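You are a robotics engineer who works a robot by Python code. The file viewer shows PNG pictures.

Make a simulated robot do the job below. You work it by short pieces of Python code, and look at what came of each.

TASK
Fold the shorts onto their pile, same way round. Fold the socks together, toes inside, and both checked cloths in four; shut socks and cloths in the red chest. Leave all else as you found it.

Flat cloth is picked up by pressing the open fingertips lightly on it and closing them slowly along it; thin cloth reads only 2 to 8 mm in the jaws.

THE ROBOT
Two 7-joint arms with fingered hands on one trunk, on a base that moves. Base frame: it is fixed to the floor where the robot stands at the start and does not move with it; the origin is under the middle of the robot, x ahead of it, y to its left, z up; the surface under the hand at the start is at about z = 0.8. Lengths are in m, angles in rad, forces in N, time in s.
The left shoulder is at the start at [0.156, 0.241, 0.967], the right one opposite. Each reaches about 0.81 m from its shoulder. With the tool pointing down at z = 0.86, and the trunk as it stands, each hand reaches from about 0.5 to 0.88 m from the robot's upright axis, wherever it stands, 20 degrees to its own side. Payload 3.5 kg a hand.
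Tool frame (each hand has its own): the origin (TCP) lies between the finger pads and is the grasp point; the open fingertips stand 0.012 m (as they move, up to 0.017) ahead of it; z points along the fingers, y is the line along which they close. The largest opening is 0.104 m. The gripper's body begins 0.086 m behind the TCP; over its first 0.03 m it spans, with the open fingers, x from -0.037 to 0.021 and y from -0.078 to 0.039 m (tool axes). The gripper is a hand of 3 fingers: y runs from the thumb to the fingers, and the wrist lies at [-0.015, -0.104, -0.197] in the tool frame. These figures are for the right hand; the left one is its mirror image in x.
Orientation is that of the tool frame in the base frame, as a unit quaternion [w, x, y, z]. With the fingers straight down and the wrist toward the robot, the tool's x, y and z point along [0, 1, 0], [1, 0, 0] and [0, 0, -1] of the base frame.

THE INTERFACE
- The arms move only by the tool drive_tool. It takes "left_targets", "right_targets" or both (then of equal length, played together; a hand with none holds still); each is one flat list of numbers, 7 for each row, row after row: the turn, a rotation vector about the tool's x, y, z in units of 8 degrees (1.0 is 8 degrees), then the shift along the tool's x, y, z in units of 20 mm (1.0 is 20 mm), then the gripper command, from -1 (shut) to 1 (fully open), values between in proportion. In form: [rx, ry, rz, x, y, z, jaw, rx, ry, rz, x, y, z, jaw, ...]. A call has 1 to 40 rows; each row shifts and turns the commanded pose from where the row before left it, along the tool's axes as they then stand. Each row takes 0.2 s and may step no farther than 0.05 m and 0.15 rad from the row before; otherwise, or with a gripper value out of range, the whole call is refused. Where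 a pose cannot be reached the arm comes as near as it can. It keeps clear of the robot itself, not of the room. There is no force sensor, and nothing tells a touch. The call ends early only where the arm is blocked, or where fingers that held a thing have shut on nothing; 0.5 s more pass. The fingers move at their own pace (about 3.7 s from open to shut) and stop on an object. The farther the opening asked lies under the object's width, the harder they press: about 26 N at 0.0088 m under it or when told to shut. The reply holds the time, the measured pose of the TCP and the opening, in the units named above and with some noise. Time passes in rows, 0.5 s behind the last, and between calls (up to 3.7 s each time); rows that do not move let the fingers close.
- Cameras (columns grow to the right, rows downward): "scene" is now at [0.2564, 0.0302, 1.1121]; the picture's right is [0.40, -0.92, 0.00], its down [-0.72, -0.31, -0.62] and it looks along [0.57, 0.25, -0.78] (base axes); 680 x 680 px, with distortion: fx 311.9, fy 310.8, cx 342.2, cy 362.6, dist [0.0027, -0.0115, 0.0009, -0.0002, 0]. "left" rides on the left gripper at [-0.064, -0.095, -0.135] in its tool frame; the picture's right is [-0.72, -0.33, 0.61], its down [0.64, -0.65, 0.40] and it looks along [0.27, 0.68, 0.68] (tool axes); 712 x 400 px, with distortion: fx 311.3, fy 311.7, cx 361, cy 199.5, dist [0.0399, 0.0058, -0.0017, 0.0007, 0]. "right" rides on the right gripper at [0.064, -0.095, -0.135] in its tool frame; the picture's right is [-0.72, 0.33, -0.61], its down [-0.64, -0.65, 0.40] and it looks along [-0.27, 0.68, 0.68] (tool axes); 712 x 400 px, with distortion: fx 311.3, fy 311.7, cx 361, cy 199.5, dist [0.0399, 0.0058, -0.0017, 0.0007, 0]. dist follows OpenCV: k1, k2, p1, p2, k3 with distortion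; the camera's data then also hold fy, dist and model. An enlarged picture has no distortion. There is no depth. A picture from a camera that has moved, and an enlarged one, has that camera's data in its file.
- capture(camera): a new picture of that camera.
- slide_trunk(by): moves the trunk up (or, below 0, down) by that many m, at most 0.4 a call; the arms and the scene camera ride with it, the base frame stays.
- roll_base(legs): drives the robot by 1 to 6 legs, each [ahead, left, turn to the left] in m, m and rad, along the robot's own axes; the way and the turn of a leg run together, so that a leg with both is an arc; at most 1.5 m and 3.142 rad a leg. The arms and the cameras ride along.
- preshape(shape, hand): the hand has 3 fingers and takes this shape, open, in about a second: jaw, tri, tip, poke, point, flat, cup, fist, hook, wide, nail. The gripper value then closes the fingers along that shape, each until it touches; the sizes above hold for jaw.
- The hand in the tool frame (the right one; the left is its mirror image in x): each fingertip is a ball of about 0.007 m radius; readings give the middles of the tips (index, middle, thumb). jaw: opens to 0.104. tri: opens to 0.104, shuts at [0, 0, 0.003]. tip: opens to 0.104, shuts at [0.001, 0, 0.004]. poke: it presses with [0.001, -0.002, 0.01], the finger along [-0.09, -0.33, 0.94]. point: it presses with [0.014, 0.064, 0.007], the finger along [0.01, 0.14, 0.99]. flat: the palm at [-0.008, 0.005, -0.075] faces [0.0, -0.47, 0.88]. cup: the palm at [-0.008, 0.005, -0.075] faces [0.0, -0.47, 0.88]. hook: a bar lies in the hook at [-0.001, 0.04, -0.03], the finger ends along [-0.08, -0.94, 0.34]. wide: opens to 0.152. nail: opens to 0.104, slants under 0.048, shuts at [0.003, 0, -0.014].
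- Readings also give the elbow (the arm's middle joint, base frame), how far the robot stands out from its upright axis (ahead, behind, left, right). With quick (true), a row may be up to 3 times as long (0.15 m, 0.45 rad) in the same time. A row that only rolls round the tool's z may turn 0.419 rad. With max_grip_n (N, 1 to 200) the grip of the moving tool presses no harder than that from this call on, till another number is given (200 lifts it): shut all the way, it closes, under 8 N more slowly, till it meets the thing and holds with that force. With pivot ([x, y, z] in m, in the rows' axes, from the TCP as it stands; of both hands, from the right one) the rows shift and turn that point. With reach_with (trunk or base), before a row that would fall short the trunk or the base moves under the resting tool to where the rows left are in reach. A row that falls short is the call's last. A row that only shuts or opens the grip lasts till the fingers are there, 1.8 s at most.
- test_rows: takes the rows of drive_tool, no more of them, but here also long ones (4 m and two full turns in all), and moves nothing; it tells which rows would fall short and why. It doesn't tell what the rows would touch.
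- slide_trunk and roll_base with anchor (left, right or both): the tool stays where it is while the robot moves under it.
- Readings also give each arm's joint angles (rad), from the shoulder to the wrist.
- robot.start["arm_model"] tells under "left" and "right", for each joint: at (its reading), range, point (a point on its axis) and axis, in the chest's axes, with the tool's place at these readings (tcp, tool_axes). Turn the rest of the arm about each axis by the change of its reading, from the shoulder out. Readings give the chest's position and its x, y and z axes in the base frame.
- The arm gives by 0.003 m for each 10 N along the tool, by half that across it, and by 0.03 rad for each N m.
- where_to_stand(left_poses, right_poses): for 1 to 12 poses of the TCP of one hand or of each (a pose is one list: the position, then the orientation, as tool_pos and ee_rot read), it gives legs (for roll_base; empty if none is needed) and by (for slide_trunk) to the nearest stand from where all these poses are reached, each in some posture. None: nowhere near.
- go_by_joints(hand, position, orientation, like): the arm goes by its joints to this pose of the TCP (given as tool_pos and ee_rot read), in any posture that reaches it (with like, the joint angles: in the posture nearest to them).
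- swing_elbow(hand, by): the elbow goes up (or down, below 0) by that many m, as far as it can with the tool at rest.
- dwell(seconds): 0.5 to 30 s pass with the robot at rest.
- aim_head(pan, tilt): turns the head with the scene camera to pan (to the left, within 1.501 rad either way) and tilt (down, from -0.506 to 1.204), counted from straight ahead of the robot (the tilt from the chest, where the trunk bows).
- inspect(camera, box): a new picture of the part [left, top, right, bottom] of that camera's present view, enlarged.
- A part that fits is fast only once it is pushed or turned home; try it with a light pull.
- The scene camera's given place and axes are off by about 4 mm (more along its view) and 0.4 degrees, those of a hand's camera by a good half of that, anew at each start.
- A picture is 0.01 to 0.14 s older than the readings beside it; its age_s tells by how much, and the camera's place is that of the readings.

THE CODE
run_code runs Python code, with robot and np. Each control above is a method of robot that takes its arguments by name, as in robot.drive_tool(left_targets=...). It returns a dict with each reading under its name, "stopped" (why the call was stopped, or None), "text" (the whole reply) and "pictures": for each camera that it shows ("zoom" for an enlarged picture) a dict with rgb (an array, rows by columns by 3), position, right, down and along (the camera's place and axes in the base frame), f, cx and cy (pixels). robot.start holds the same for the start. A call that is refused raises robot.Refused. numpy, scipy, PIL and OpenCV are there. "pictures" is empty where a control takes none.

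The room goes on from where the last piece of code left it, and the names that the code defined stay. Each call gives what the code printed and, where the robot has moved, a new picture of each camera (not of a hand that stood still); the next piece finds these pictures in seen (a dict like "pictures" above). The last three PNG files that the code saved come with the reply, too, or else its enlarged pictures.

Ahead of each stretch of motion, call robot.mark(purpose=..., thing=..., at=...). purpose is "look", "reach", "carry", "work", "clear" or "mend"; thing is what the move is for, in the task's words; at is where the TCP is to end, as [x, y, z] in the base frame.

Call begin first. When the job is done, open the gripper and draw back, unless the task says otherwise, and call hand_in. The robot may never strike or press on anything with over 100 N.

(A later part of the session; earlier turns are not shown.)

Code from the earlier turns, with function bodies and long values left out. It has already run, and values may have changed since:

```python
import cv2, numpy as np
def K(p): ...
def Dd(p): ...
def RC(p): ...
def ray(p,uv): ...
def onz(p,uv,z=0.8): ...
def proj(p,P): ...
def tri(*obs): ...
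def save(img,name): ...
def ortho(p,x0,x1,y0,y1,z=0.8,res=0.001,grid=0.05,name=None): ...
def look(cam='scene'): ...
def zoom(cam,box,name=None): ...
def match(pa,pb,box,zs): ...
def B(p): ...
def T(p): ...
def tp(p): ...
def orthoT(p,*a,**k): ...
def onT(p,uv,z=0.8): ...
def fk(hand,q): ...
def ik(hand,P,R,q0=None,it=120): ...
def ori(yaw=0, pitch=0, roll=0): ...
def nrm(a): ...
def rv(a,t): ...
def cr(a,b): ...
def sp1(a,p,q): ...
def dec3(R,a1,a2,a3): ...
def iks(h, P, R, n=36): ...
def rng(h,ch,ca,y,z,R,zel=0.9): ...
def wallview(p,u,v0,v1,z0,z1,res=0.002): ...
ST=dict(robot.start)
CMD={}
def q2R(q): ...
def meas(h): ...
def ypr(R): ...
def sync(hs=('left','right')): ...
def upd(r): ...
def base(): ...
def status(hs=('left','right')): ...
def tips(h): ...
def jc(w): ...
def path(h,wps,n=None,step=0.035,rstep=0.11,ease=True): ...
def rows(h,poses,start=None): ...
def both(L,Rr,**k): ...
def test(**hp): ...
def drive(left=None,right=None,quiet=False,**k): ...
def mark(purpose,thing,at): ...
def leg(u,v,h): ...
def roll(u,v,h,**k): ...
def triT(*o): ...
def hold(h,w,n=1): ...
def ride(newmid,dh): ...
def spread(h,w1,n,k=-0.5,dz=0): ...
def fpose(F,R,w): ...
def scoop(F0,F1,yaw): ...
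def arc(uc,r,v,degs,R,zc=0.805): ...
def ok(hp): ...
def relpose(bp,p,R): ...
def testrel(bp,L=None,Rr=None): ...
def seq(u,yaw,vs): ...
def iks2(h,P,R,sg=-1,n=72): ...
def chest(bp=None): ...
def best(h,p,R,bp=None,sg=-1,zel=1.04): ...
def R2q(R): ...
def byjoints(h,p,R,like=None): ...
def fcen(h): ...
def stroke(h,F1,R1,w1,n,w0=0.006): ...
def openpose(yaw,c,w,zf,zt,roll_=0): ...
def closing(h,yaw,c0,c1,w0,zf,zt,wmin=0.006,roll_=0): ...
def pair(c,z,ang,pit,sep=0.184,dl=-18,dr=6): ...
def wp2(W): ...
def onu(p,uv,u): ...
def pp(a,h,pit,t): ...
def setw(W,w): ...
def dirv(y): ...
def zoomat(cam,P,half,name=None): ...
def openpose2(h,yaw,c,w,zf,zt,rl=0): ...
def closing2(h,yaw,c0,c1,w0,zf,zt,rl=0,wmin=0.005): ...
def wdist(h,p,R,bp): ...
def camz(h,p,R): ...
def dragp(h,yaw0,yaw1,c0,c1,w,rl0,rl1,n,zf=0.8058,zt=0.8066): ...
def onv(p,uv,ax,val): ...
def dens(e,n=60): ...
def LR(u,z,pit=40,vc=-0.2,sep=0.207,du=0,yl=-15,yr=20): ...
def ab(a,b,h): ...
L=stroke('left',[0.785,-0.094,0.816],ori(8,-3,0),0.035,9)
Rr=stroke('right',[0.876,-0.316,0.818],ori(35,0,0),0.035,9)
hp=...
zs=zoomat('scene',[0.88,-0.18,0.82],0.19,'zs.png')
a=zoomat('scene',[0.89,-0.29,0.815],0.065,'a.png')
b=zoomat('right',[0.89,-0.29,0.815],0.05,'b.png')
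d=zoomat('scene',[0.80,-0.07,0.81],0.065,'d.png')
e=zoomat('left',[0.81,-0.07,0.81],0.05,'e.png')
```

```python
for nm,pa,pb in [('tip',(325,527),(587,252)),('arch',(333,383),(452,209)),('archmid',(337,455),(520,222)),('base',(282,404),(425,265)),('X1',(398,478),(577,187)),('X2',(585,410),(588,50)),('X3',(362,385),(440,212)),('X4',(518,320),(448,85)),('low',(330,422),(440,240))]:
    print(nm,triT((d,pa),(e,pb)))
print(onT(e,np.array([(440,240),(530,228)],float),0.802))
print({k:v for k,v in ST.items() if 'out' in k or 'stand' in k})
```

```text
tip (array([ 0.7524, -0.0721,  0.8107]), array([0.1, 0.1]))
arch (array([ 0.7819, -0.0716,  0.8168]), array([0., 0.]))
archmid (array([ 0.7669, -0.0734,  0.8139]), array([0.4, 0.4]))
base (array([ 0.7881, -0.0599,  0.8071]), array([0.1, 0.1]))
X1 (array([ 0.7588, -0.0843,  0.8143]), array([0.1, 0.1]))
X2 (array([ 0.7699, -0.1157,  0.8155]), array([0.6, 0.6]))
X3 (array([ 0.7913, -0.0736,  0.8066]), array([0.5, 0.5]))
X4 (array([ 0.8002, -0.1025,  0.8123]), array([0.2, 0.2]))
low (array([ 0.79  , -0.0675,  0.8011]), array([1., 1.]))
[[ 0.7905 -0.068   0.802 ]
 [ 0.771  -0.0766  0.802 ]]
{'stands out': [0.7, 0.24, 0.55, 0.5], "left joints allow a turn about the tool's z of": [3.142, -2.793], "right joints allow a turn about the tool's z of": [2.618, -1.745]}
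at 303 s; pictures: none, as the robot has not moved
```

```python
yL=13;dL=dirv(yL)[:2];FL=np.array([0.799,-0.0765]);w0=0.055
c0L=FL-(w0/2+0.007)*dL;c1L=FL-0.010*dL
pL,RL,_=openpose(yL,c0L,w0,0.8095,0.8105)
pR=np.array([0.8784,-0.2915,0.8235]);RR=ori(34,0,0)
hp=both([(pL+[0,0.02,0.045],ori(yL-10,0,0),w0),(pL+[0,0,0.022],RL,w0)],[(pR+[-0.015,-0.01,0.05],None,0.042),(pR+[0,0,0.024],RR,0.042)])
print(ok(hp),ok(dict(left=[(pL,RL,w0)],right=[(pR,RR,0.04)])))
mark('mend','purple checked cloth',pR)
drive(**hp)
a=zoomat('left',[0.775,-0.08,0.815],0.04,'a.png');b=zoomat('right',[0.88,-0.29,0.825],0.035,'b.png');c=zoomat('scene',[0.83,-0.19,0.82],0.17,'c.png')
print(tips('left'),tips('right'))
```

```text
True True
left p [ 0.7666 -0.0846  0.8336] ypr [13.   0.4 -0.3] w 0.0536 cmd-meas mm [-1.2  0.4  2. ] elbow [0.638  0.1843 0.997 ] q [2.061, 0.557, -1.47, 2.018, 1.065, -1.799, 1.712]
right p [ 0.8803 -0.2897  0.8462] ypr [34.3  0.2  0.2] w 0.0409 cmd-meas mm [-1.9 -1.8  1.3] elbow [ 0.5657 -0.5116  1.035 ] q [2.215, 0.372, -1.763, 1.18, 1.782, -0.925, 0.079]
base [ 0.1706 -0.138  -7.1715] chest [ 0.3063 -0.1529  0.9749] t 305.6 stopped None
[[ 0.8025 -0.0828  0.8304]
 [ 0.7978 -0.0664  0.83  ]
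 [ 0.7326 -0.0927  0.8298]] [[ 0.9002 -0.2688  0.8424]
 [ 0.9096 -0.2833  0.8419]
 [ 0.8562 -0.3061  0.8435]]
at 306 s; pictures: scene, right, left, a.png, b.png, c.png
```

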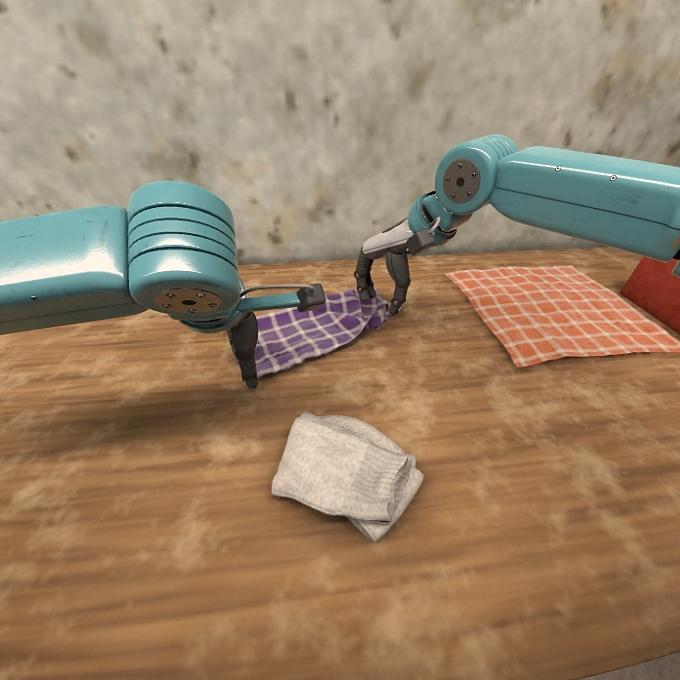

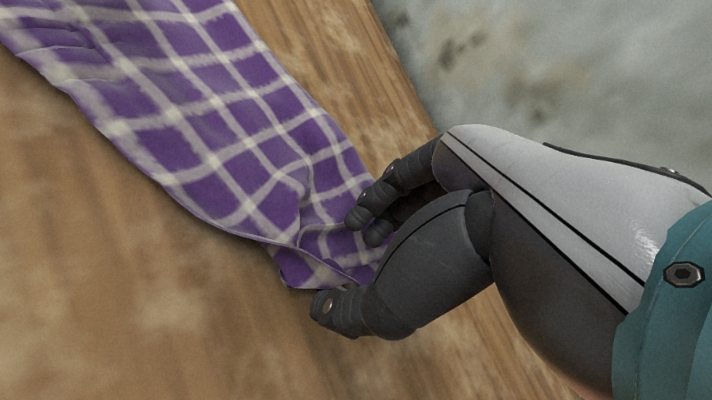

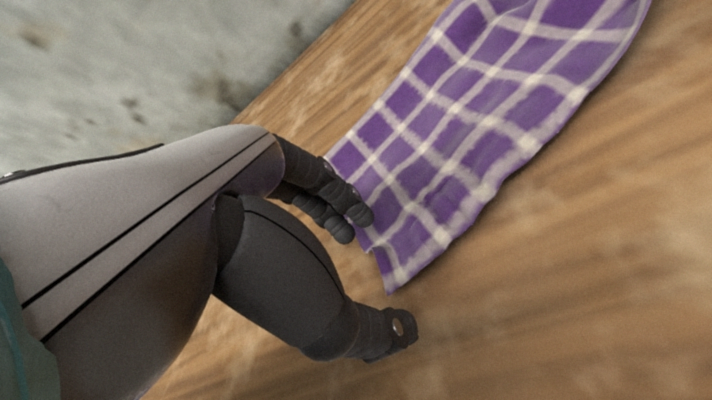

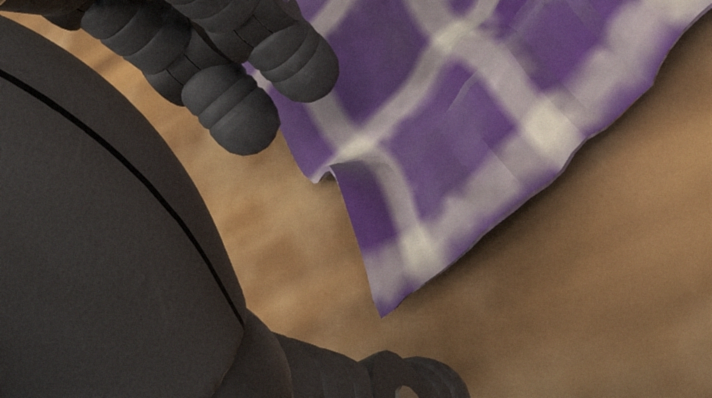

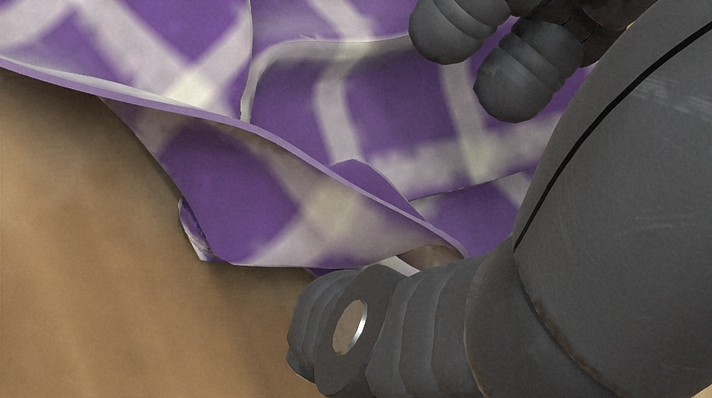

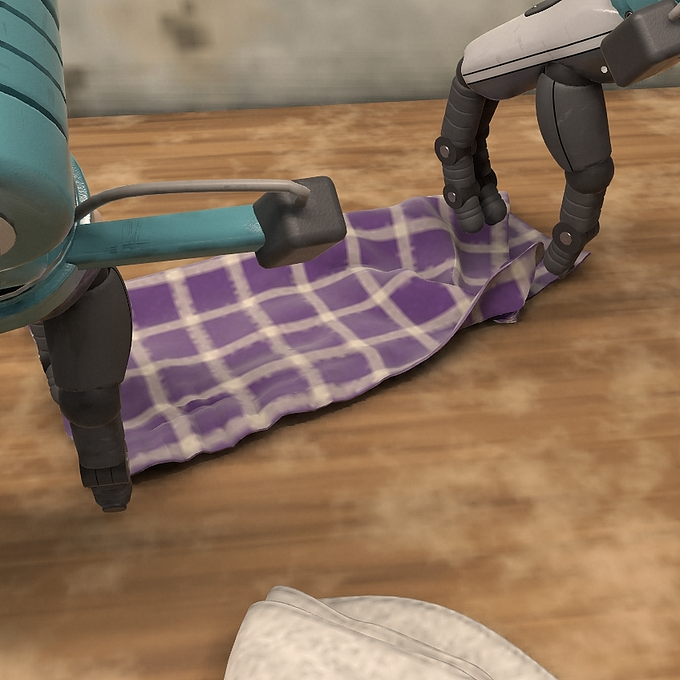

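```python
s2=zoomat('scene',[0.89,-0.29,0.815],0.065,'a.png')
for nm,pa,pb in [('stripeX',(355,338),(332,205)),('edge7',(228,440),(172,108)),('tuck',(355,503),(203,261))]:
    print(nm,triT((s2,pa),(b,pb)))
print(onT(b,(203,261),0.802))
print(triT((d,(325,527)),(a,(382,317))),triT((e,(587,252)),(a,(382,317))),triT((d,(333,383)),(a,(330,167))))
```

```text
stripeX (array([ 0.8742, -0.2886,  0.8269]), array([0.6, 0.6]))
edge7 (array([ 0.8595, -0.2632,  0.817 ]), array([0.7, 0.7]))
tuck (array([ 0.8646, -0.2884,  0.7974]), array([0., 0.]))
[ 0.8621 -0.2885  0.802 ]
(array([ 0.7574, -0.0715,  0.804 ]), array([1.8, 1.8])) (array([ 0.7557, -0.0739,  0.8047]), array([0.3, 0.3])) (array([ 0.7905, -0.0698,  0.808 ]), array([1.1, 1.1]))
at 306 s; pictures: a.png
```

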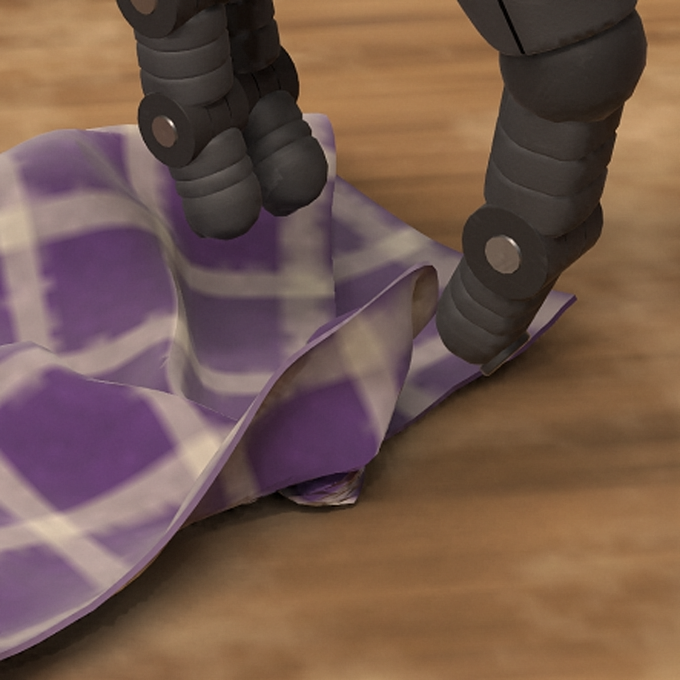

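```python
for nm,pa,pb in [('X1',(420,250),(577,187)),('X2',(548,133),(588,50)),('X3',(357,148),(440,212)),('arch',(330,167),(452,209)),('base',(314,181),(425,265)),('X4',(452,38),(448,85))]:
    print(nm,triT((a,pa),(e,pb)))
print(T(a['position']),T(e['position']))
```

```text
X1 (array([ 0.7633, -0.0868,  0.8072]), array([0.8, 0.8]))
X2 (array([ 0.7735, -0.1186,  0.8087]), array([0.4, 0.4]))
X3 (array([ 0.7945, -0.0748,  0.8015]), array([0.3, 0.3]))
arch (array([ 0.7862, -0.0734,  0.8116]), array([0.9, 0.9]))
base (array([ 0.7927, -0.0615,  0.8003]), array([0.4, 0.4]))
X4 (array([ 0.805 , -0.1053,  0.8061]), array([0.1, 0.1]))
[ 0.6879 -0.1672  0.9674] [ 0.6464 -0.007   1.0313]
at 306 s; pictures: none, as the robot has not moved
```

```python
FL=np.array([0.8015,-0.0785]);c0L=FL-(w0/2+0.007)*dL
pL,RL,_=openpose(yL,c0L,w0,0.8092,0.8085)
pR=np.array([0.8745,-0.293,0.8255])
hp=both([(pL,RL,w0,3)],[(pR,RR,0.04,3)],ease=False)
L=hp['left'];Rr=hp['right'];n=10
for i in range(1,n+1):
    w=w0+(0.006-w0)*i/n;c=FL-(w/2+0.007)*dL;zt=np.interp(i/n,[0,0.55,0.8,1],[0.8085,0.8085,0.8105,0.8105])
    p,R,_=openpose(yL,c,w,0.8092+0.001*(i>7),zt);L.append((p,R,w if i<n-1 else 0));Rr.append((pR,RR,0 if i>2 else 0.04))
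L+=[L[-1]]*3;Rr+=[Rr[-1]]*3
hp=dict(left=L,right=Rr);print(ok(hp));drive(**hp)
a=zoomat('left',[0.79,-0.08,0.815],0.04,'a.png');b=zoomat('right',[0.88,-0.29,0.825],0.035,'b.png')
```

```text
True
left p [ 0.7924 -0.0808  0.8124] ypr [12.9  2.7  0.1] w 0.0051 cmd-meas mm [-0.6  0.1  1.6] elbow [0.6392 0.185  0.984 ] q [2.016, 0.559, -1.51, 1.963, 0.96, -1.742, 1.674]
right p [ 0.8762 -0.2905  0.8249] ypr [34.3  0.1  0.3] w 0.0 cmd-meas mm [-1.7 -2.5  0.6] elbow [ 0.5654 -0.5176  1.026 ] q [2.187, 0.393, -1.778, 1.227, 1.744, -0.885, 0.112]
base [ 0.1706 -0.138  -7.1715] chest [ 0.3063 -0.1529  0.9749] t 309.2 stopped None
at 309 s; pictures: scene, right, left, a.png, b.png
```

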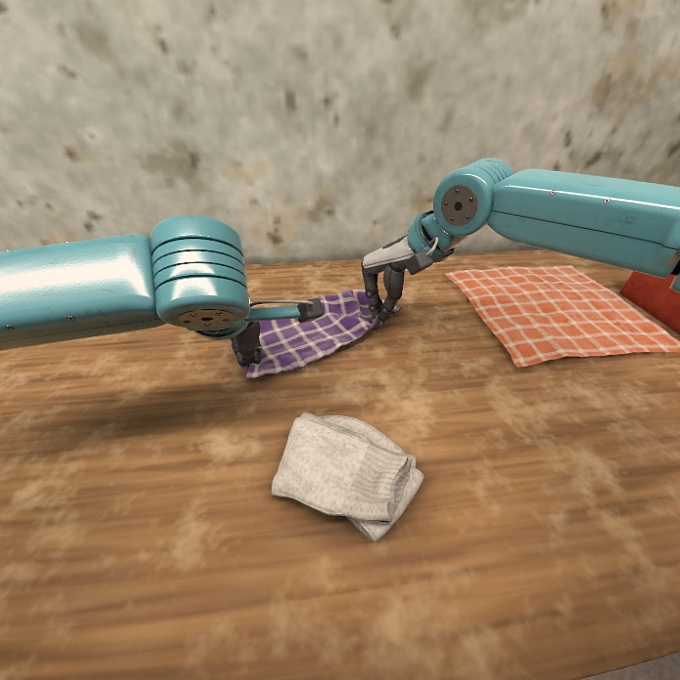

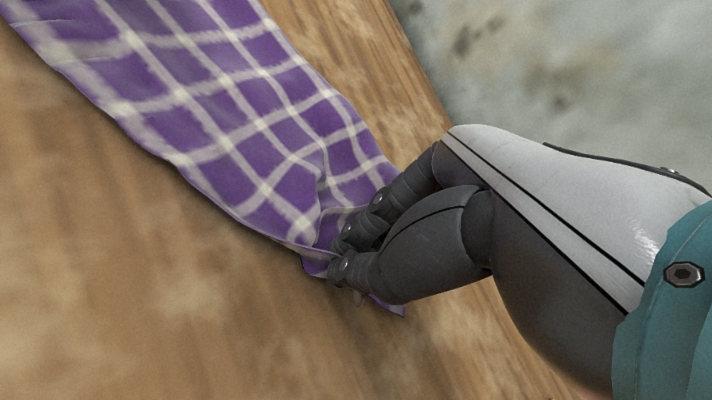

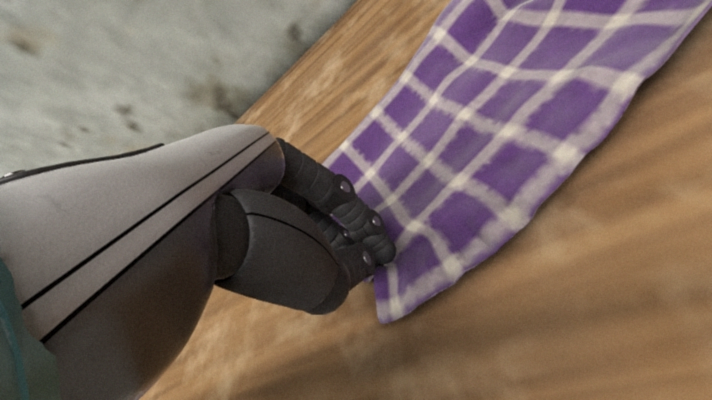

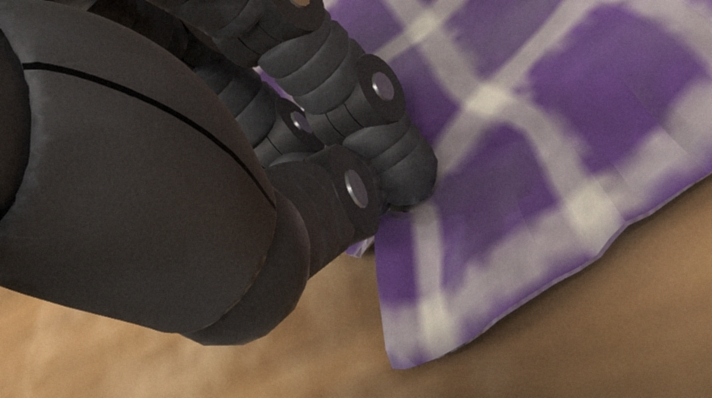

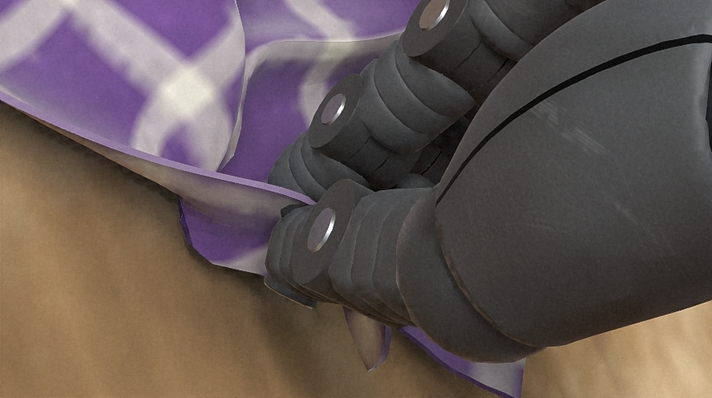

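```python
print(tips('left'))
hp=both([(CMD['left'][0]+[0.004,0,0.025],None,0,3)],[(CMD['right'][0]+[0.008,-0.008,0.025],None,0,3)],ease=False)
drive(**hp)
a=zoomat('left',[0.79,-0.08,0.825],0.05,'a.png');c=zoomat('scene',[0.83,-0.19,0.82],0.17,'c.png')
```

```text
[[ 0.7973 -0.0885  0.8115]
 [ 0.7965 -0.0691  0.8117]
 [ 0.7967 -0.0798  0.8154]]
STOPPED/SHORT stopped in row 3 (left hand): the held thing left the tool; the commanded pose is now the measured one
left p [ 0.7954 -0.0812  0.8337] ypr [12.8  2.7 -0. ] w 0.0 cmd-meas mm [0.4 0.4 5.3] elbow [0.6378 0.1833 0.998 ] q [2.059, 0.553, -1.499, 1.937, 1.004, -1.745, 1.648]
right p [ 0.8823 -0.2979  0.8467] ypr [34.3  0.2  0.2] w 0.0 cmd-meas mm [ 0.2 -3.1  3.8] elbow [ 0.565  -0.5145  1.033 ] q [2.197, 0.382, -1.744, 1.162, 1.78, -0.935, 0.051]
base [ 0.1706 -0.138  -7.1715] chest [ 0.3053 -0.1528  0.9764] t 310.2 stopped stopped in row 3 (left hand): the held thing left the tool; the commanded pose is now the measured one
Traceback (most recent call last):
  File "code134", line 3, in <module>
    drive(**hp)
    ~~~~~^^^^^^
  File "code10", line 72, in drive
    print('STOPPED/SHORT',r['stopped']);status(tuple(hp));sync(tuple(hp));raise RuntimeError('short')
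                                                                          ^^^^^^^^^^^^^^^^^^^^^^^^^^^
RuntimeError: short
at 310 s; pictures: scene, right, left
```

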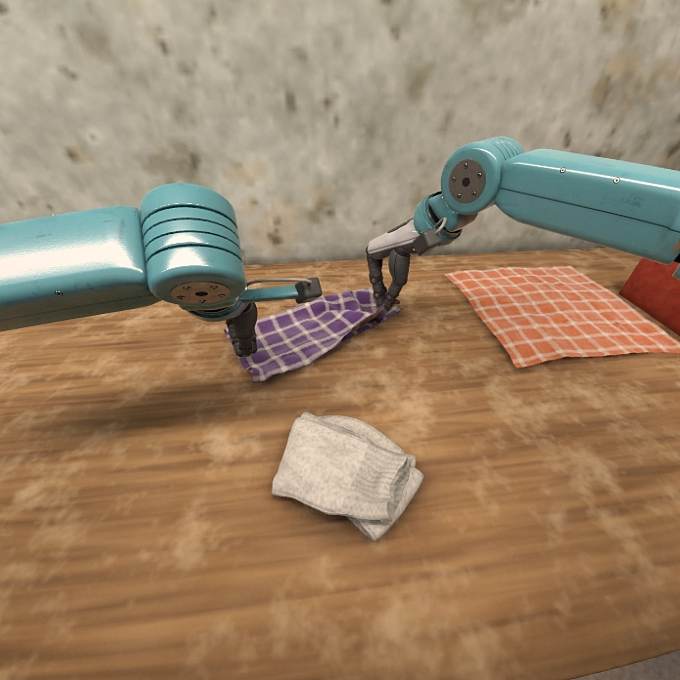

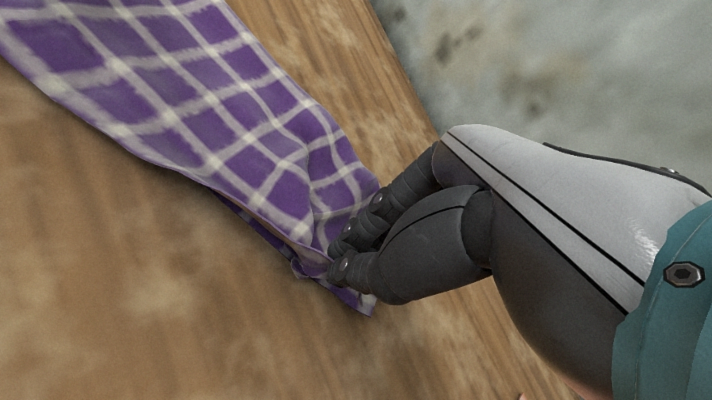

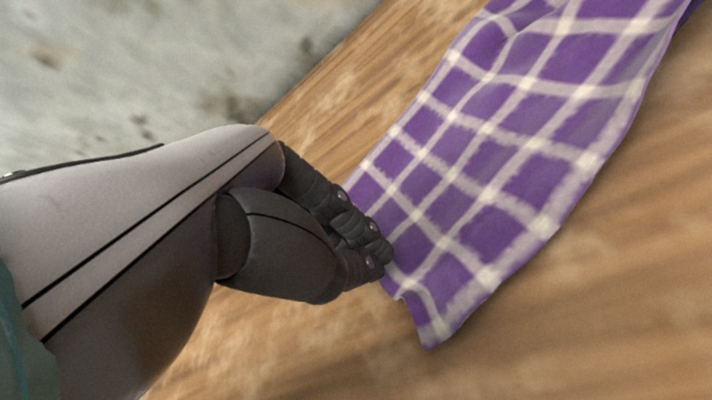

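```python
r=robot.capture(camera='left');upd(r) if 'left_tool_pos' in r else None
status()
print(hp['right'][-1][0],hp['left'][-1][0])
a=zoomat('left',[0.785,-0.085,0.81],0.05,'a.png');c=zoomat('scene',[0.83,-0.19,0.82],0.17,'c.png')
orthoT(a,0.72,0.86,-0.18,-0.02,z=0.805,res=0.0003,grid=0.02,name='o.png')
```

```text
left p [ 0.7954 -0.0812  0.8337] ypr [12.8  2.7 -0. ] w 0.0 cmd-meas mm [0. 0. 0.] elbow [0.6378 0.1833 0.998 ] q [2.059, 0.553, -1.499, 1.937, 1.004, -1.745, 1.648]
right p [ 0.8823 -0.2979  0.8467] ypr [34.3  0.2  0.2] w 0.0 cmd-meas mm [0. 0. 0.] elbow [ 0.565  -0.5145  1.033 ] q [2.197, 0.382, -1.744, 1.162, 1.78, -0.935, 0.051]
base [ 0.1706 -0.138  -7.1715] chest [ 0.3053 -0.1528  0.9764] t 310.2 stopped stopped in row 3 (left hand): the held thing left the tool; the commanded pose is now the measured one
[ 0.8825 -0.301   0.8505] [ 0.7958 -0.0807  0.839 ]
at 311 s; pictures: a.png, c.png, o.png
```

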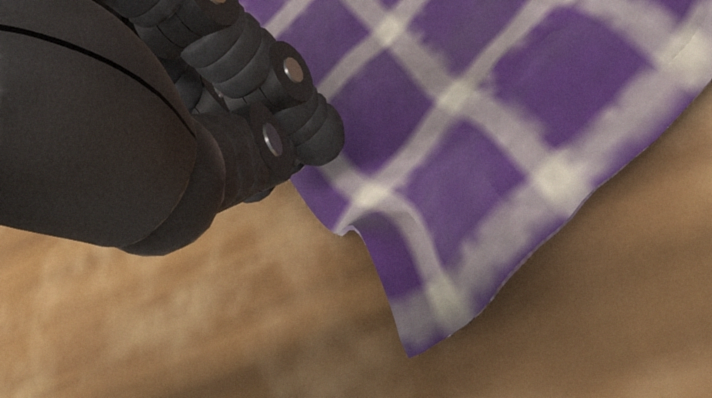

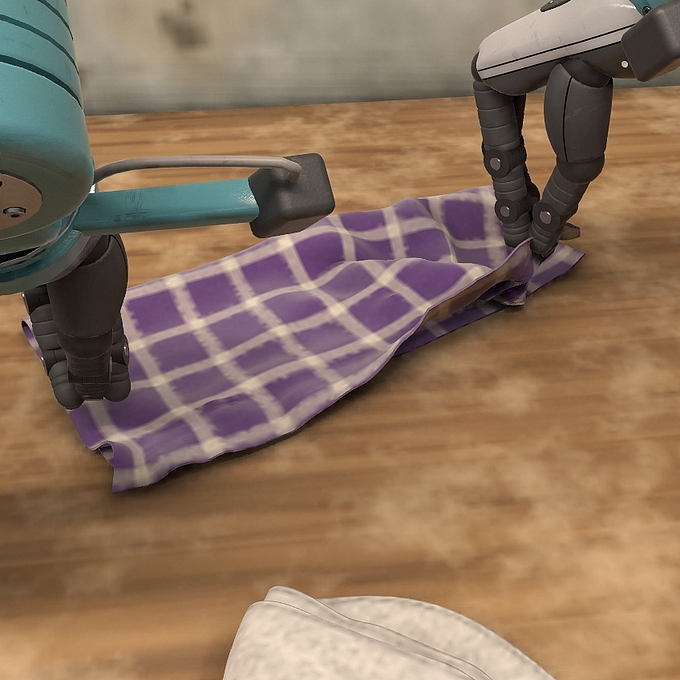

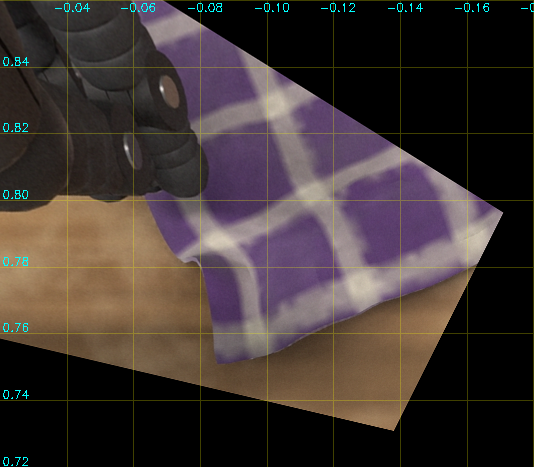

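```python
CMD['right']=(hp['right'][-1][0],hp['right'][-1][1],0)
yL=18;dL=dirv(yL)[:2];FL=np.array([0.793,-0.091]);w0=0.052
pL,RL,_=openpose(yL,FL-(w0/2+0.007)*dL,w0,0.8085,0.8115)
e1=dirv(23)[:2];e2=np.array([-e1[1],e1[0]])
tR=np.r_[FL+0.08*e1-0.186*e2,0.908]
L=path('left',[(pL+[0,0,0.018],RL,w0,8),(pL,RL,w0,3)],ease=False);Rr=hold('right',0,len(L))
hp=dict(left=L,right=Rr);print(ok(hp));mark('mend','purple checked cloth',pL);drive(**hp)
hp=dict(right=path('right',[(np.r_[FL+0.035*e1-0.208*e2,0.885],None,0),(tR,ori(34,20,0),0)],step=0.015));print(ok(hp));drive(**hp)
a=zoomat('left',[0.785,-0.095,0.815],0.05,'a.png');c=zoomat('scene',[0.83,-0.17,0.84],0.17,'c.png');print(tips('left'))
```

```text
True
left p [ 0.7621 -0.1012  0.8149] ypr [18.2 -1.4 -0.1] w 0.0522 cmd-meas mm [-0.4  0.  -1.3] elbow [0.6422 0.1618 1.014 ] q [2.119, 0.478, -1.602, 1.958, 1.129, -1.754, 1.864]
right p [ 0.8821 -0.2978  0.847 ] ypr [34.3  0.2  0.2] w 0.0 cmd-meas mm [ 0.4 -3.2  3.5] elbow [ 0.5643 -0.5133  1.034 ] q [2.196, 0.38, -1.745, 1.162, 1.78, -0.935, 0.051]
base [ 0.1706 -0.138  -7.1715] chest [ 0.3049 -0.1527  0.9773] t 313.3 stopped None
True
right p [ 0.9387 -0.2283  0.9044] ypr [34.3 20.   0.4] w 0.0 cmd-meas mm [ 0.6 -2.7  3.6] elbow [ 0.5757 -0.4851  1.033 ] q [2.185, 0.281, -1.693, 1.082, 1.7, -0.628, 0.115]
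base [ 0.1705 -0.1387 -6.885 ] chest [ 0.3053 -0.1529  0.9767] t 315.8 stopped None
[[ 0.7949 -0.0968  0.8103]
 [ 0.7899 -0.0805  0.81  ]
 [ 0.7296 -0.1119  0.8127]]
at 316 s; pictures: scene, right, left, a.png, c.png
```

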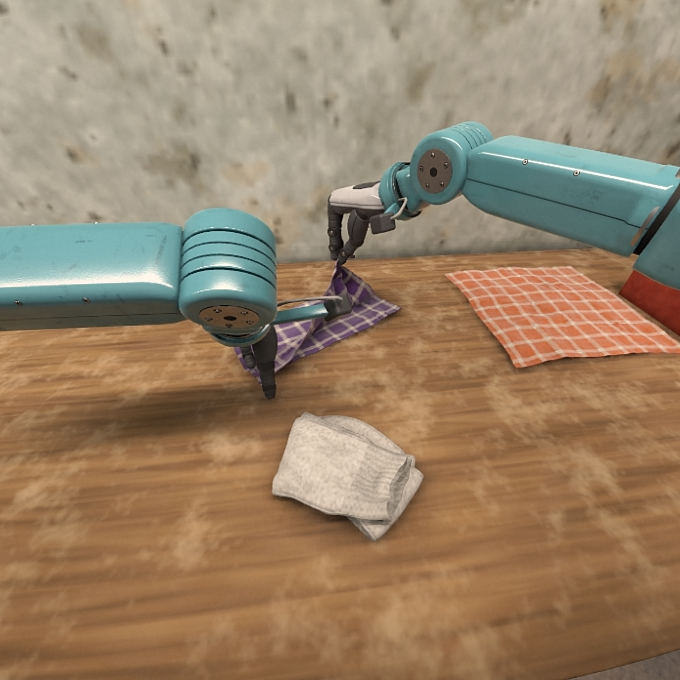

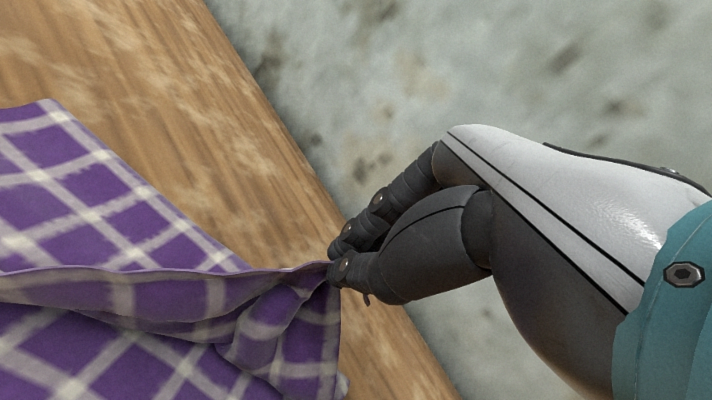

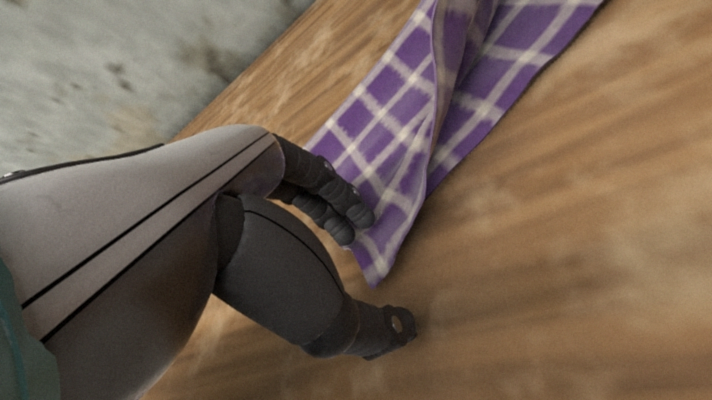

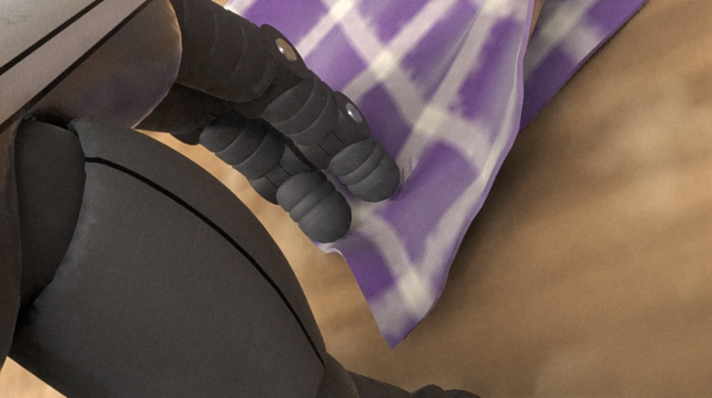

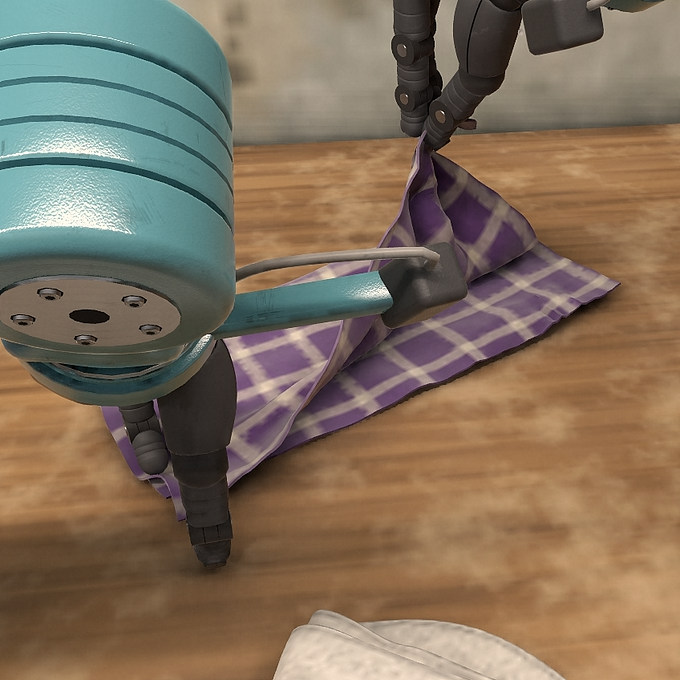

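```python
p,R,w=CMD['right'];CMD['right']=(p-[0.002,0,0.003],R,w)
el=np.array([(392,348),(415,325),(436,300),(450,262),(478,205),(505,160),(521,125),(525,60)],float)
print(onT(a,el,0.805).round(3))
c2=zoomat('scene',[0.78,-0.125,0.815],0.06,'c.png')
rr=look('right');z2=zoom('right',[0,200,356,400],'b.png')
```

```text
[[ 0.75  -0.093  0.805]
 [ 0.753 -0.101  0.805]
 [ 0.757 -0.107  0.805]
 [ 0.765 -0.112  0.805]
 [ 0.776 -0.122  0.805]
 [ 0.784 -0.132  0.805]
 [ 0.791 -0.138  0.805]
 [ 0.808 -0.143  0.805]]
at 316 s; pictures: c.png, b.png
```

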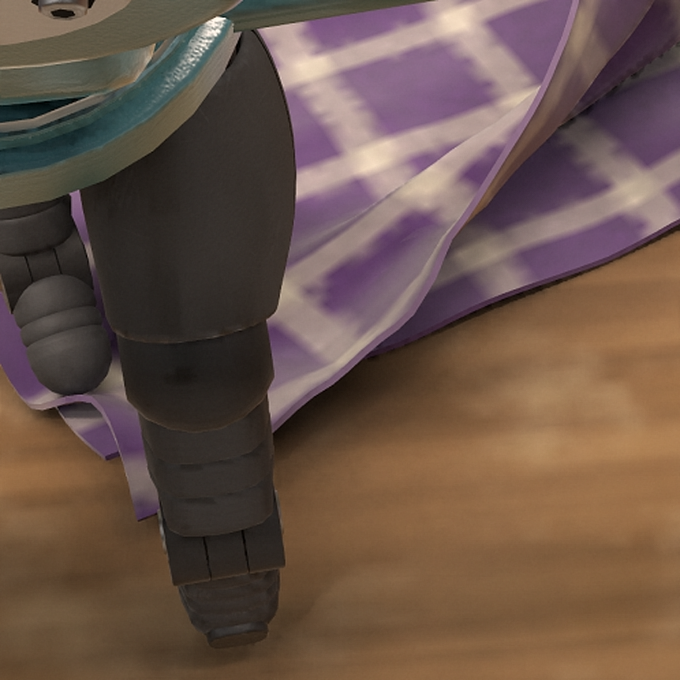

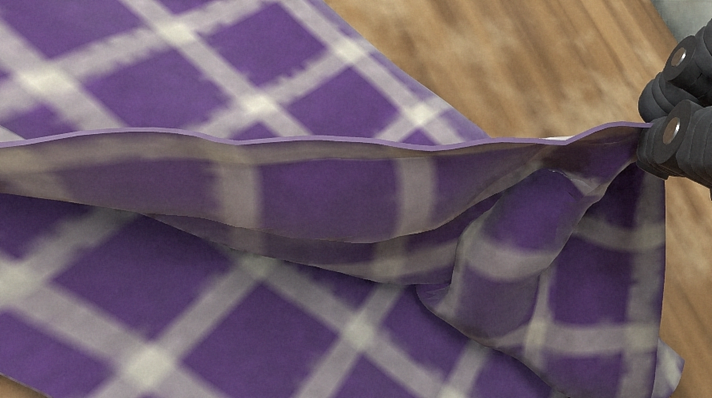

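```python
print('tip',triT((a,(392,348)),(c2,(139,520))),'c3',onT(c2,(107,458),0.803))
es=np.array([(273,432),(310,398),(340,376),(375,348),(410,316),(440,270),(462,225),(500,160),(540,90),(575,5)],float);D=dens(es,150)
for q in [(450,262),(478,205),(497,172),(521,125),(525,60),(532,0)]:
    r=[triT((a,q),(c2,d_)) for d_ in D];i=int(np.argmin([x[1].sum() for x in r]));print(q,D[i].round(),r[i])
print(triT((a,(480,150)),(c2,(330,352))))
```

```text
tip (array([ 0.7511, -0.0909,  0.8033]), array([1.3, 1.3])) c3 [ 0.7684 -0.0832  0.803 ]
(450, 262) [344. 373.] (array([ 0.7502, -0.1284,  0.8353]), array([0., 0.]))
(478, 205) [399. 326.] (array([ 0.7575, -0.1374,  0.8378]), array([0., 0.]))
(497, 172) [407. 319.] (array([ 0.7678, -0.1384,  0.8294]), array([0.7, 0.7]))
(521, 125) [407. 319.] (array([ 0.79  , -0.1371,  0.8086]), array([1.8, 1.8]))
(525, 60) [407. 319.] (array([ 0.8347, -0.1316,  0.7701]), array([0., 0.]))
(532, 0) [276. 430.] (array([ 1.1372, -0.0496,  0.4501]), array([0., 0.]))
(array([ 0.7951, -0.1215,  0.7977]), array([1.4, 1.4]))
at 316 s; pictures: none, as the robot has not moved
```

```python
a2=zoom('left',[330,60,600,290],'a.png')
for q in [(335,378),(465,220),(565,30)]:
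    print(q,[onT(c2,q,z).round(3).tolist() for z in (0.805,0.815,0.825,0.84)])
print('lower edge',onT(c2,np.array([(372,356),(520,295),(678,225)],float),0.804).round(3))
```

```text
(335, 378) [[0.782, -0.122, 0.805], [0.771, -0.124, 0.815], [0.76, -0.125, 0.825], [0.744, -0.128, 0.84]]
(465, 220) [[0.823, -0.146, 0.805], [0.811, -0.147, 0.815], [0.799, -0.148, 0.825], [0.781, -0.149, 0.84]]
(565, 30) [[0.881, -0.168, 0.805], [0.868, -0.168, 0.815], [0.854, -0.168, 0.825], [0.833, -0.168, 0.84]]
lower edge [[ 0.788 -0.129  0.804]
 [ 0.801 -0.156  0.804]
 [ 0.817 -0.187  0.804]]
at 316 s; pictures: a.png
```

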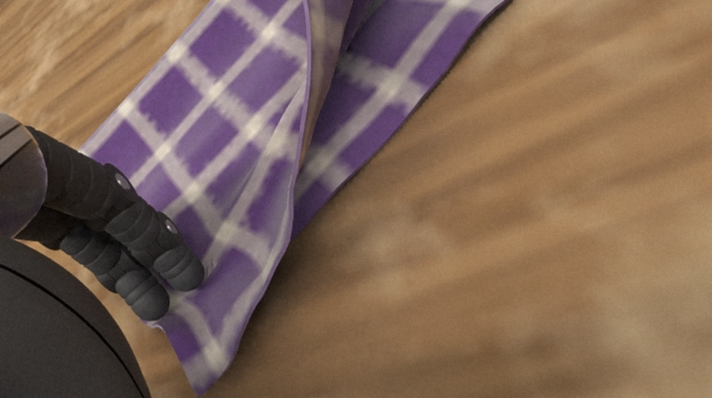

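```python
for pa,pb in [((275,265),(335,378)),((297,168),(465,220)),((309,66),(565,30)),((256,130),(430,188)),((190,195),(0,0))][:4]:
    print(triT((a2,pa),(c2,pb)),[onT(a2,pa,z).round(3).tolist() for z in (0.81,0.82,0.83)])
```

```text
(array([ 0.792 , -0.1226,  0.7933]), array([2.2, 2.2])) [[0.78, -0.132, 0.81], [0.774, -0.136, 0.82], [0.768, -0.14, 0.83]]
(array([ 0.8066, -0.1482,  0.8172]), array([1.3, 1.3])) [[0.811, -0.147, 0.81], [0.803, -0.15, 0.82], [0.795, -0.153, 0.83]]
(array([ 0.793 , -0.1705,  0.8659]), array([3.2, 3.2])) [[0.851, -0.162, 0.81], [0.84, -0.164, 0.82], [0.829, -0.166, 0.83]]
(array([ 0.8333, -0.1385,  0.8089]), array([3.5, 3.5])) [[0.837, -0.136, 0.81], [0.827, -0.14, 0.82], [0.817, -0.144, 0.83]]
at 316 s; pictures: none, as the robot has not moved
```

```python
def tpose(Tc,R,w): return (np.array(Tc)-R@np.array([0,-(w/2+0.0078),0.003]),R,w)
print(np.array(ST['left_fingertips']))
Rp=ori(26,25,0);w0=0.05
W=[tpose([0.745,-0.135,0.822],ori(20,14,0),w0),tpose([0.785,-0.178,0.817],Rp,w0),tpose([0.806,-0.163,0.8138],Rp,w0),tpose([0.819,-0.151,0.8125],Rp,w0)]
hp=dict(left=path('left',W,step=0.014));print(len(hp['left']),ok(hp))
mark('mend','purple checked cloth',W[-1][0]);drive(**hp)
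a=zoomat('left',[0.80,-0.13,0.82],0.05,'a.png');c2=zoomat('scene',[0.8,-0.14,0.815],0.08,'c.png');print(tips('left'))
```

```text
[[-0.0057  0.033   0.0036]
 [ 0.0113  0.0332  0.0039]
 [ 0.0001 -0.0339  0.0028]]
12 True
left p [ 0.845  -0.1383  0.829 ] ypr [26.  24.8  0.2] w 0.0499 cmd-meas mm [-0.4 -0.3  0.1] elbow [0.6419 0.0585 1.058 ] q [2.297, 0.122, -1.979, 1.665, 0.941, -1.731, 2.103]
base [ 0.1704 -0.1387 -6.885 ] chest [ 0.3059 -0.1528  0.9758] t 319.0 stopped None
[[ 0.8756 -0.1312  0.8384]
 [ 0.8679 -0.1147  0.8389]
 [ 0.819  -0.1508  0.812 ]]
at 319 s; pictures: scene, left, a.png, c.png
```

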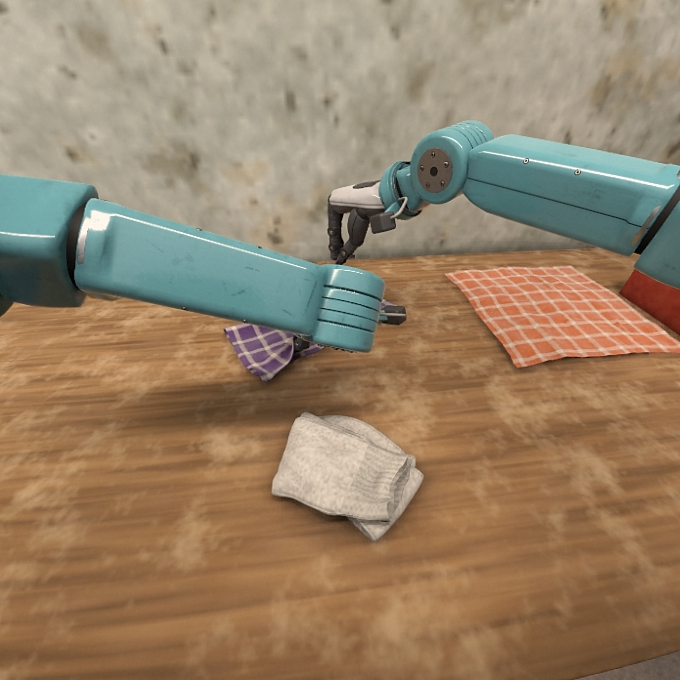

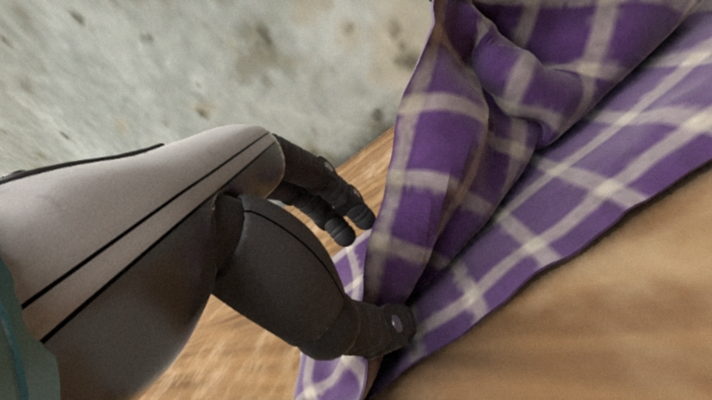

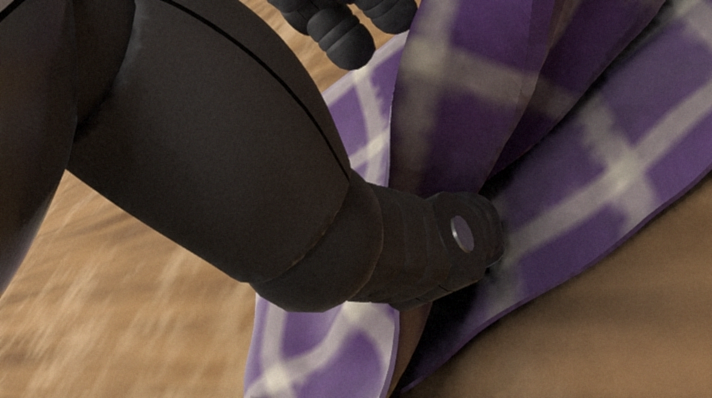

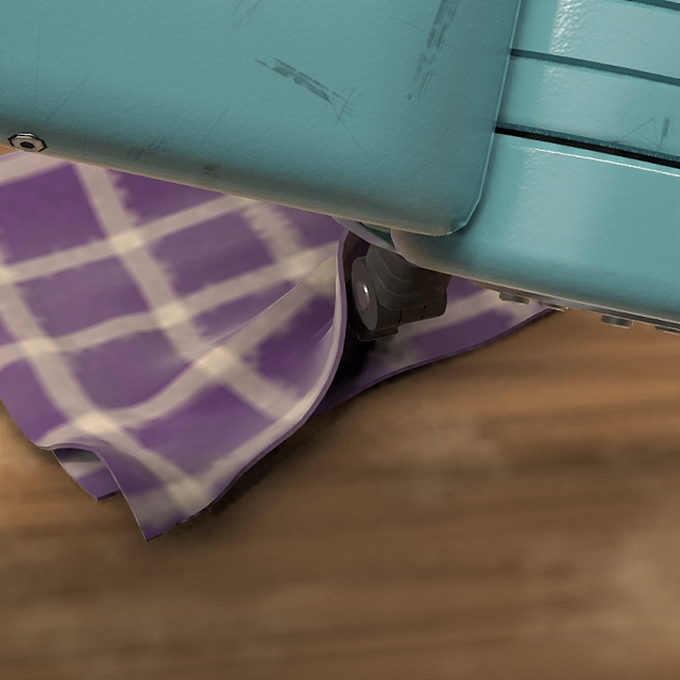

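```python
W=[tpose([0.797,-0.128,0.8115],ori(26,28,0),w0),tpose([0.779,-0.108,0.8115],ori(26,30,0),w0)]
hp=dict(left=path('left',W,step=0.011));print(len(hp['left']),ok(hp))
drive(**hp)
a=zoomat('left',[0.775,-0.1,0.82],0.05,'a.png');c2=zoomat('scene',[0.775,-0.1,0.815],0.07,'c.png');print(tips('left'))
```

```text
7 True
left p [ 0.803  -0.096   0.8299] ypr [25.9 30.   0.3] w 0.0499 cmd-meas mm [ 0.2 -0.2  0.6] elbow [0.6401 0.0875 1.068 ] q [2.339, 0.213, -2.026, 1.963, 0.899, -1.874, 2.269]
base [ 0.1704 -0.1387 -6.885 ] chest [ 0.3055 -0.153   0.9762] t 320.9 stopped None
[[ 0.8327 -0.0894  0.842 ]
 [ 0.825  -0.0729  0.8426]
 [ 0.7784 -0.1077  0.8104]]
at 321 s; pictures: scene, left, a.png, c.png
```

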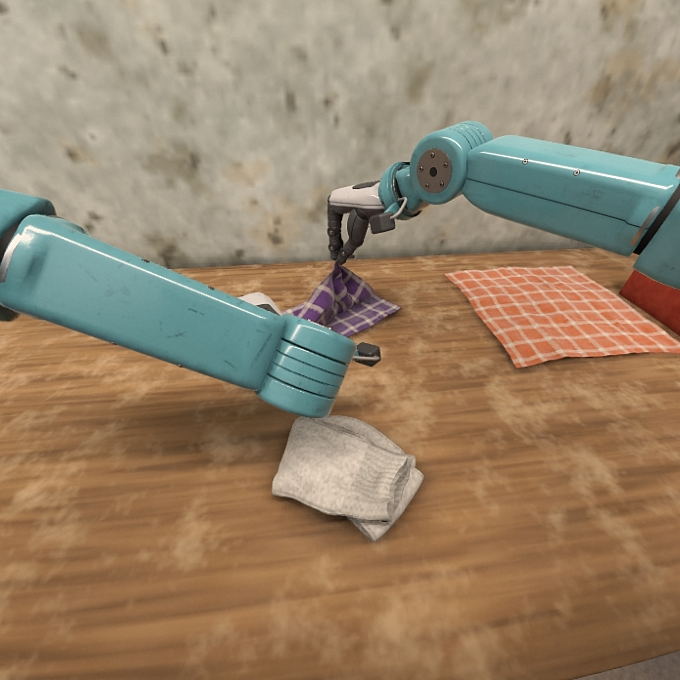

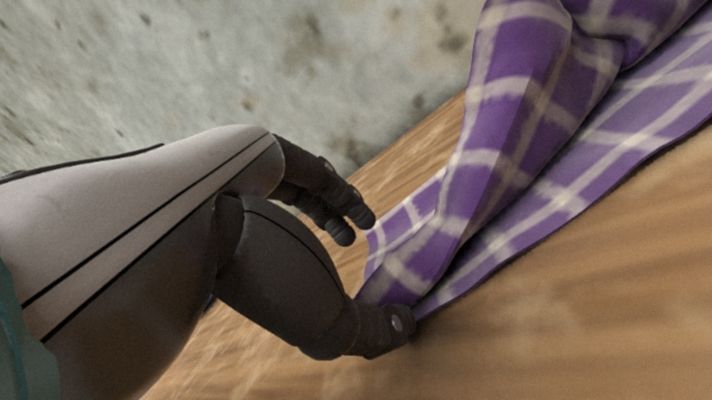

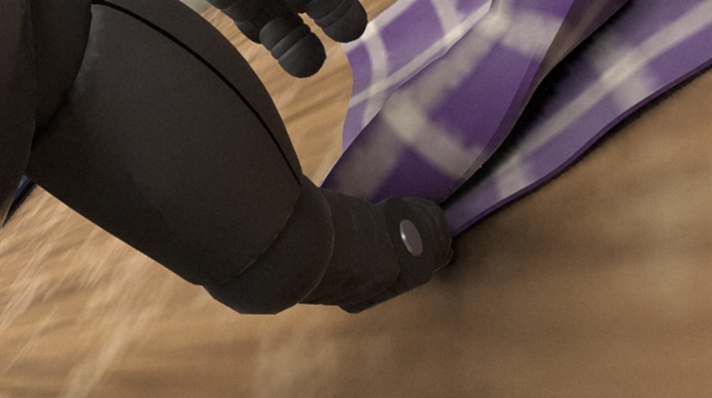

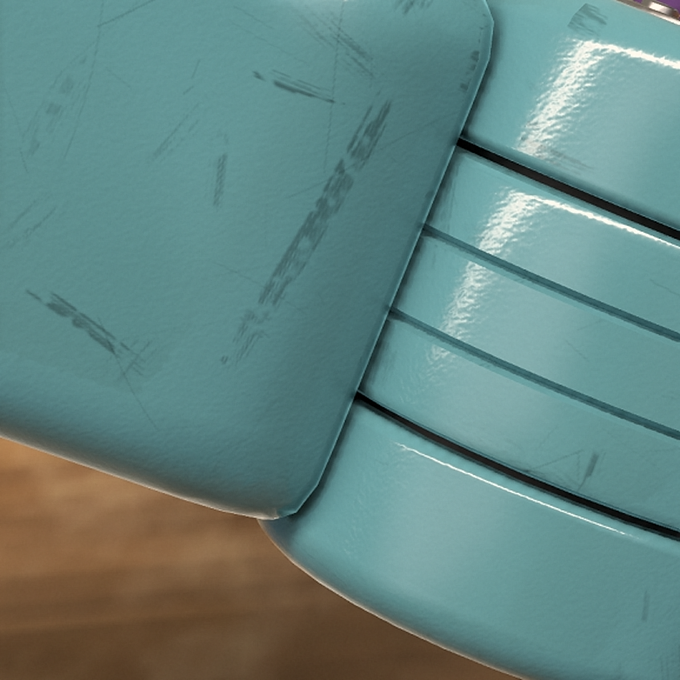

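```python
Tc=np.array([0.779,-0.1035,0.8155]);R1=ori(26,8,0)
L=path('left',[tpose(Tc,R1,0.046)],n=4)
for w in np.arange(0.041,0.0,-0.005): p,R,_=tpose(Tc,R1,max(w,0.001));L.append((p,R,w if w>0.012 else 0))
L+=[L[-1]]*3
hp=dict(left=L);print(ok(hp));drive(**hp)
a=zoomat('left',[0.785,-0.1,0.82],0.05,'a.png');c2=zoomat('scene',[0.785,-0.1,0.815],0.07,'c.png');print(tips('left'))
```

```text
True
left p [ 0.7858 -0.0999  0.8191] ypr [26.1  8.1  0.2] w 0.0 cmd-meas mm [ 0.2 -0.1  0.5] elbow [0.6348 0.1235 1.075 ] q [2.363, 0.337, -1.918, 1.899, 1.189, -1.656, 2.103]
base [ 0.1704 -0.1387 -6.885 ] chest [ 0.3056 -0.1528  0.9764] t 324.5 stopped None
[[ 0.791  -0.1035  0.8154]
 [ 0.7824 -0.0907  0.8151]
 [ 0.7778 -0.1031  0.8141]]
at 325 s; pictures: scene, left, a.png, c.png
```

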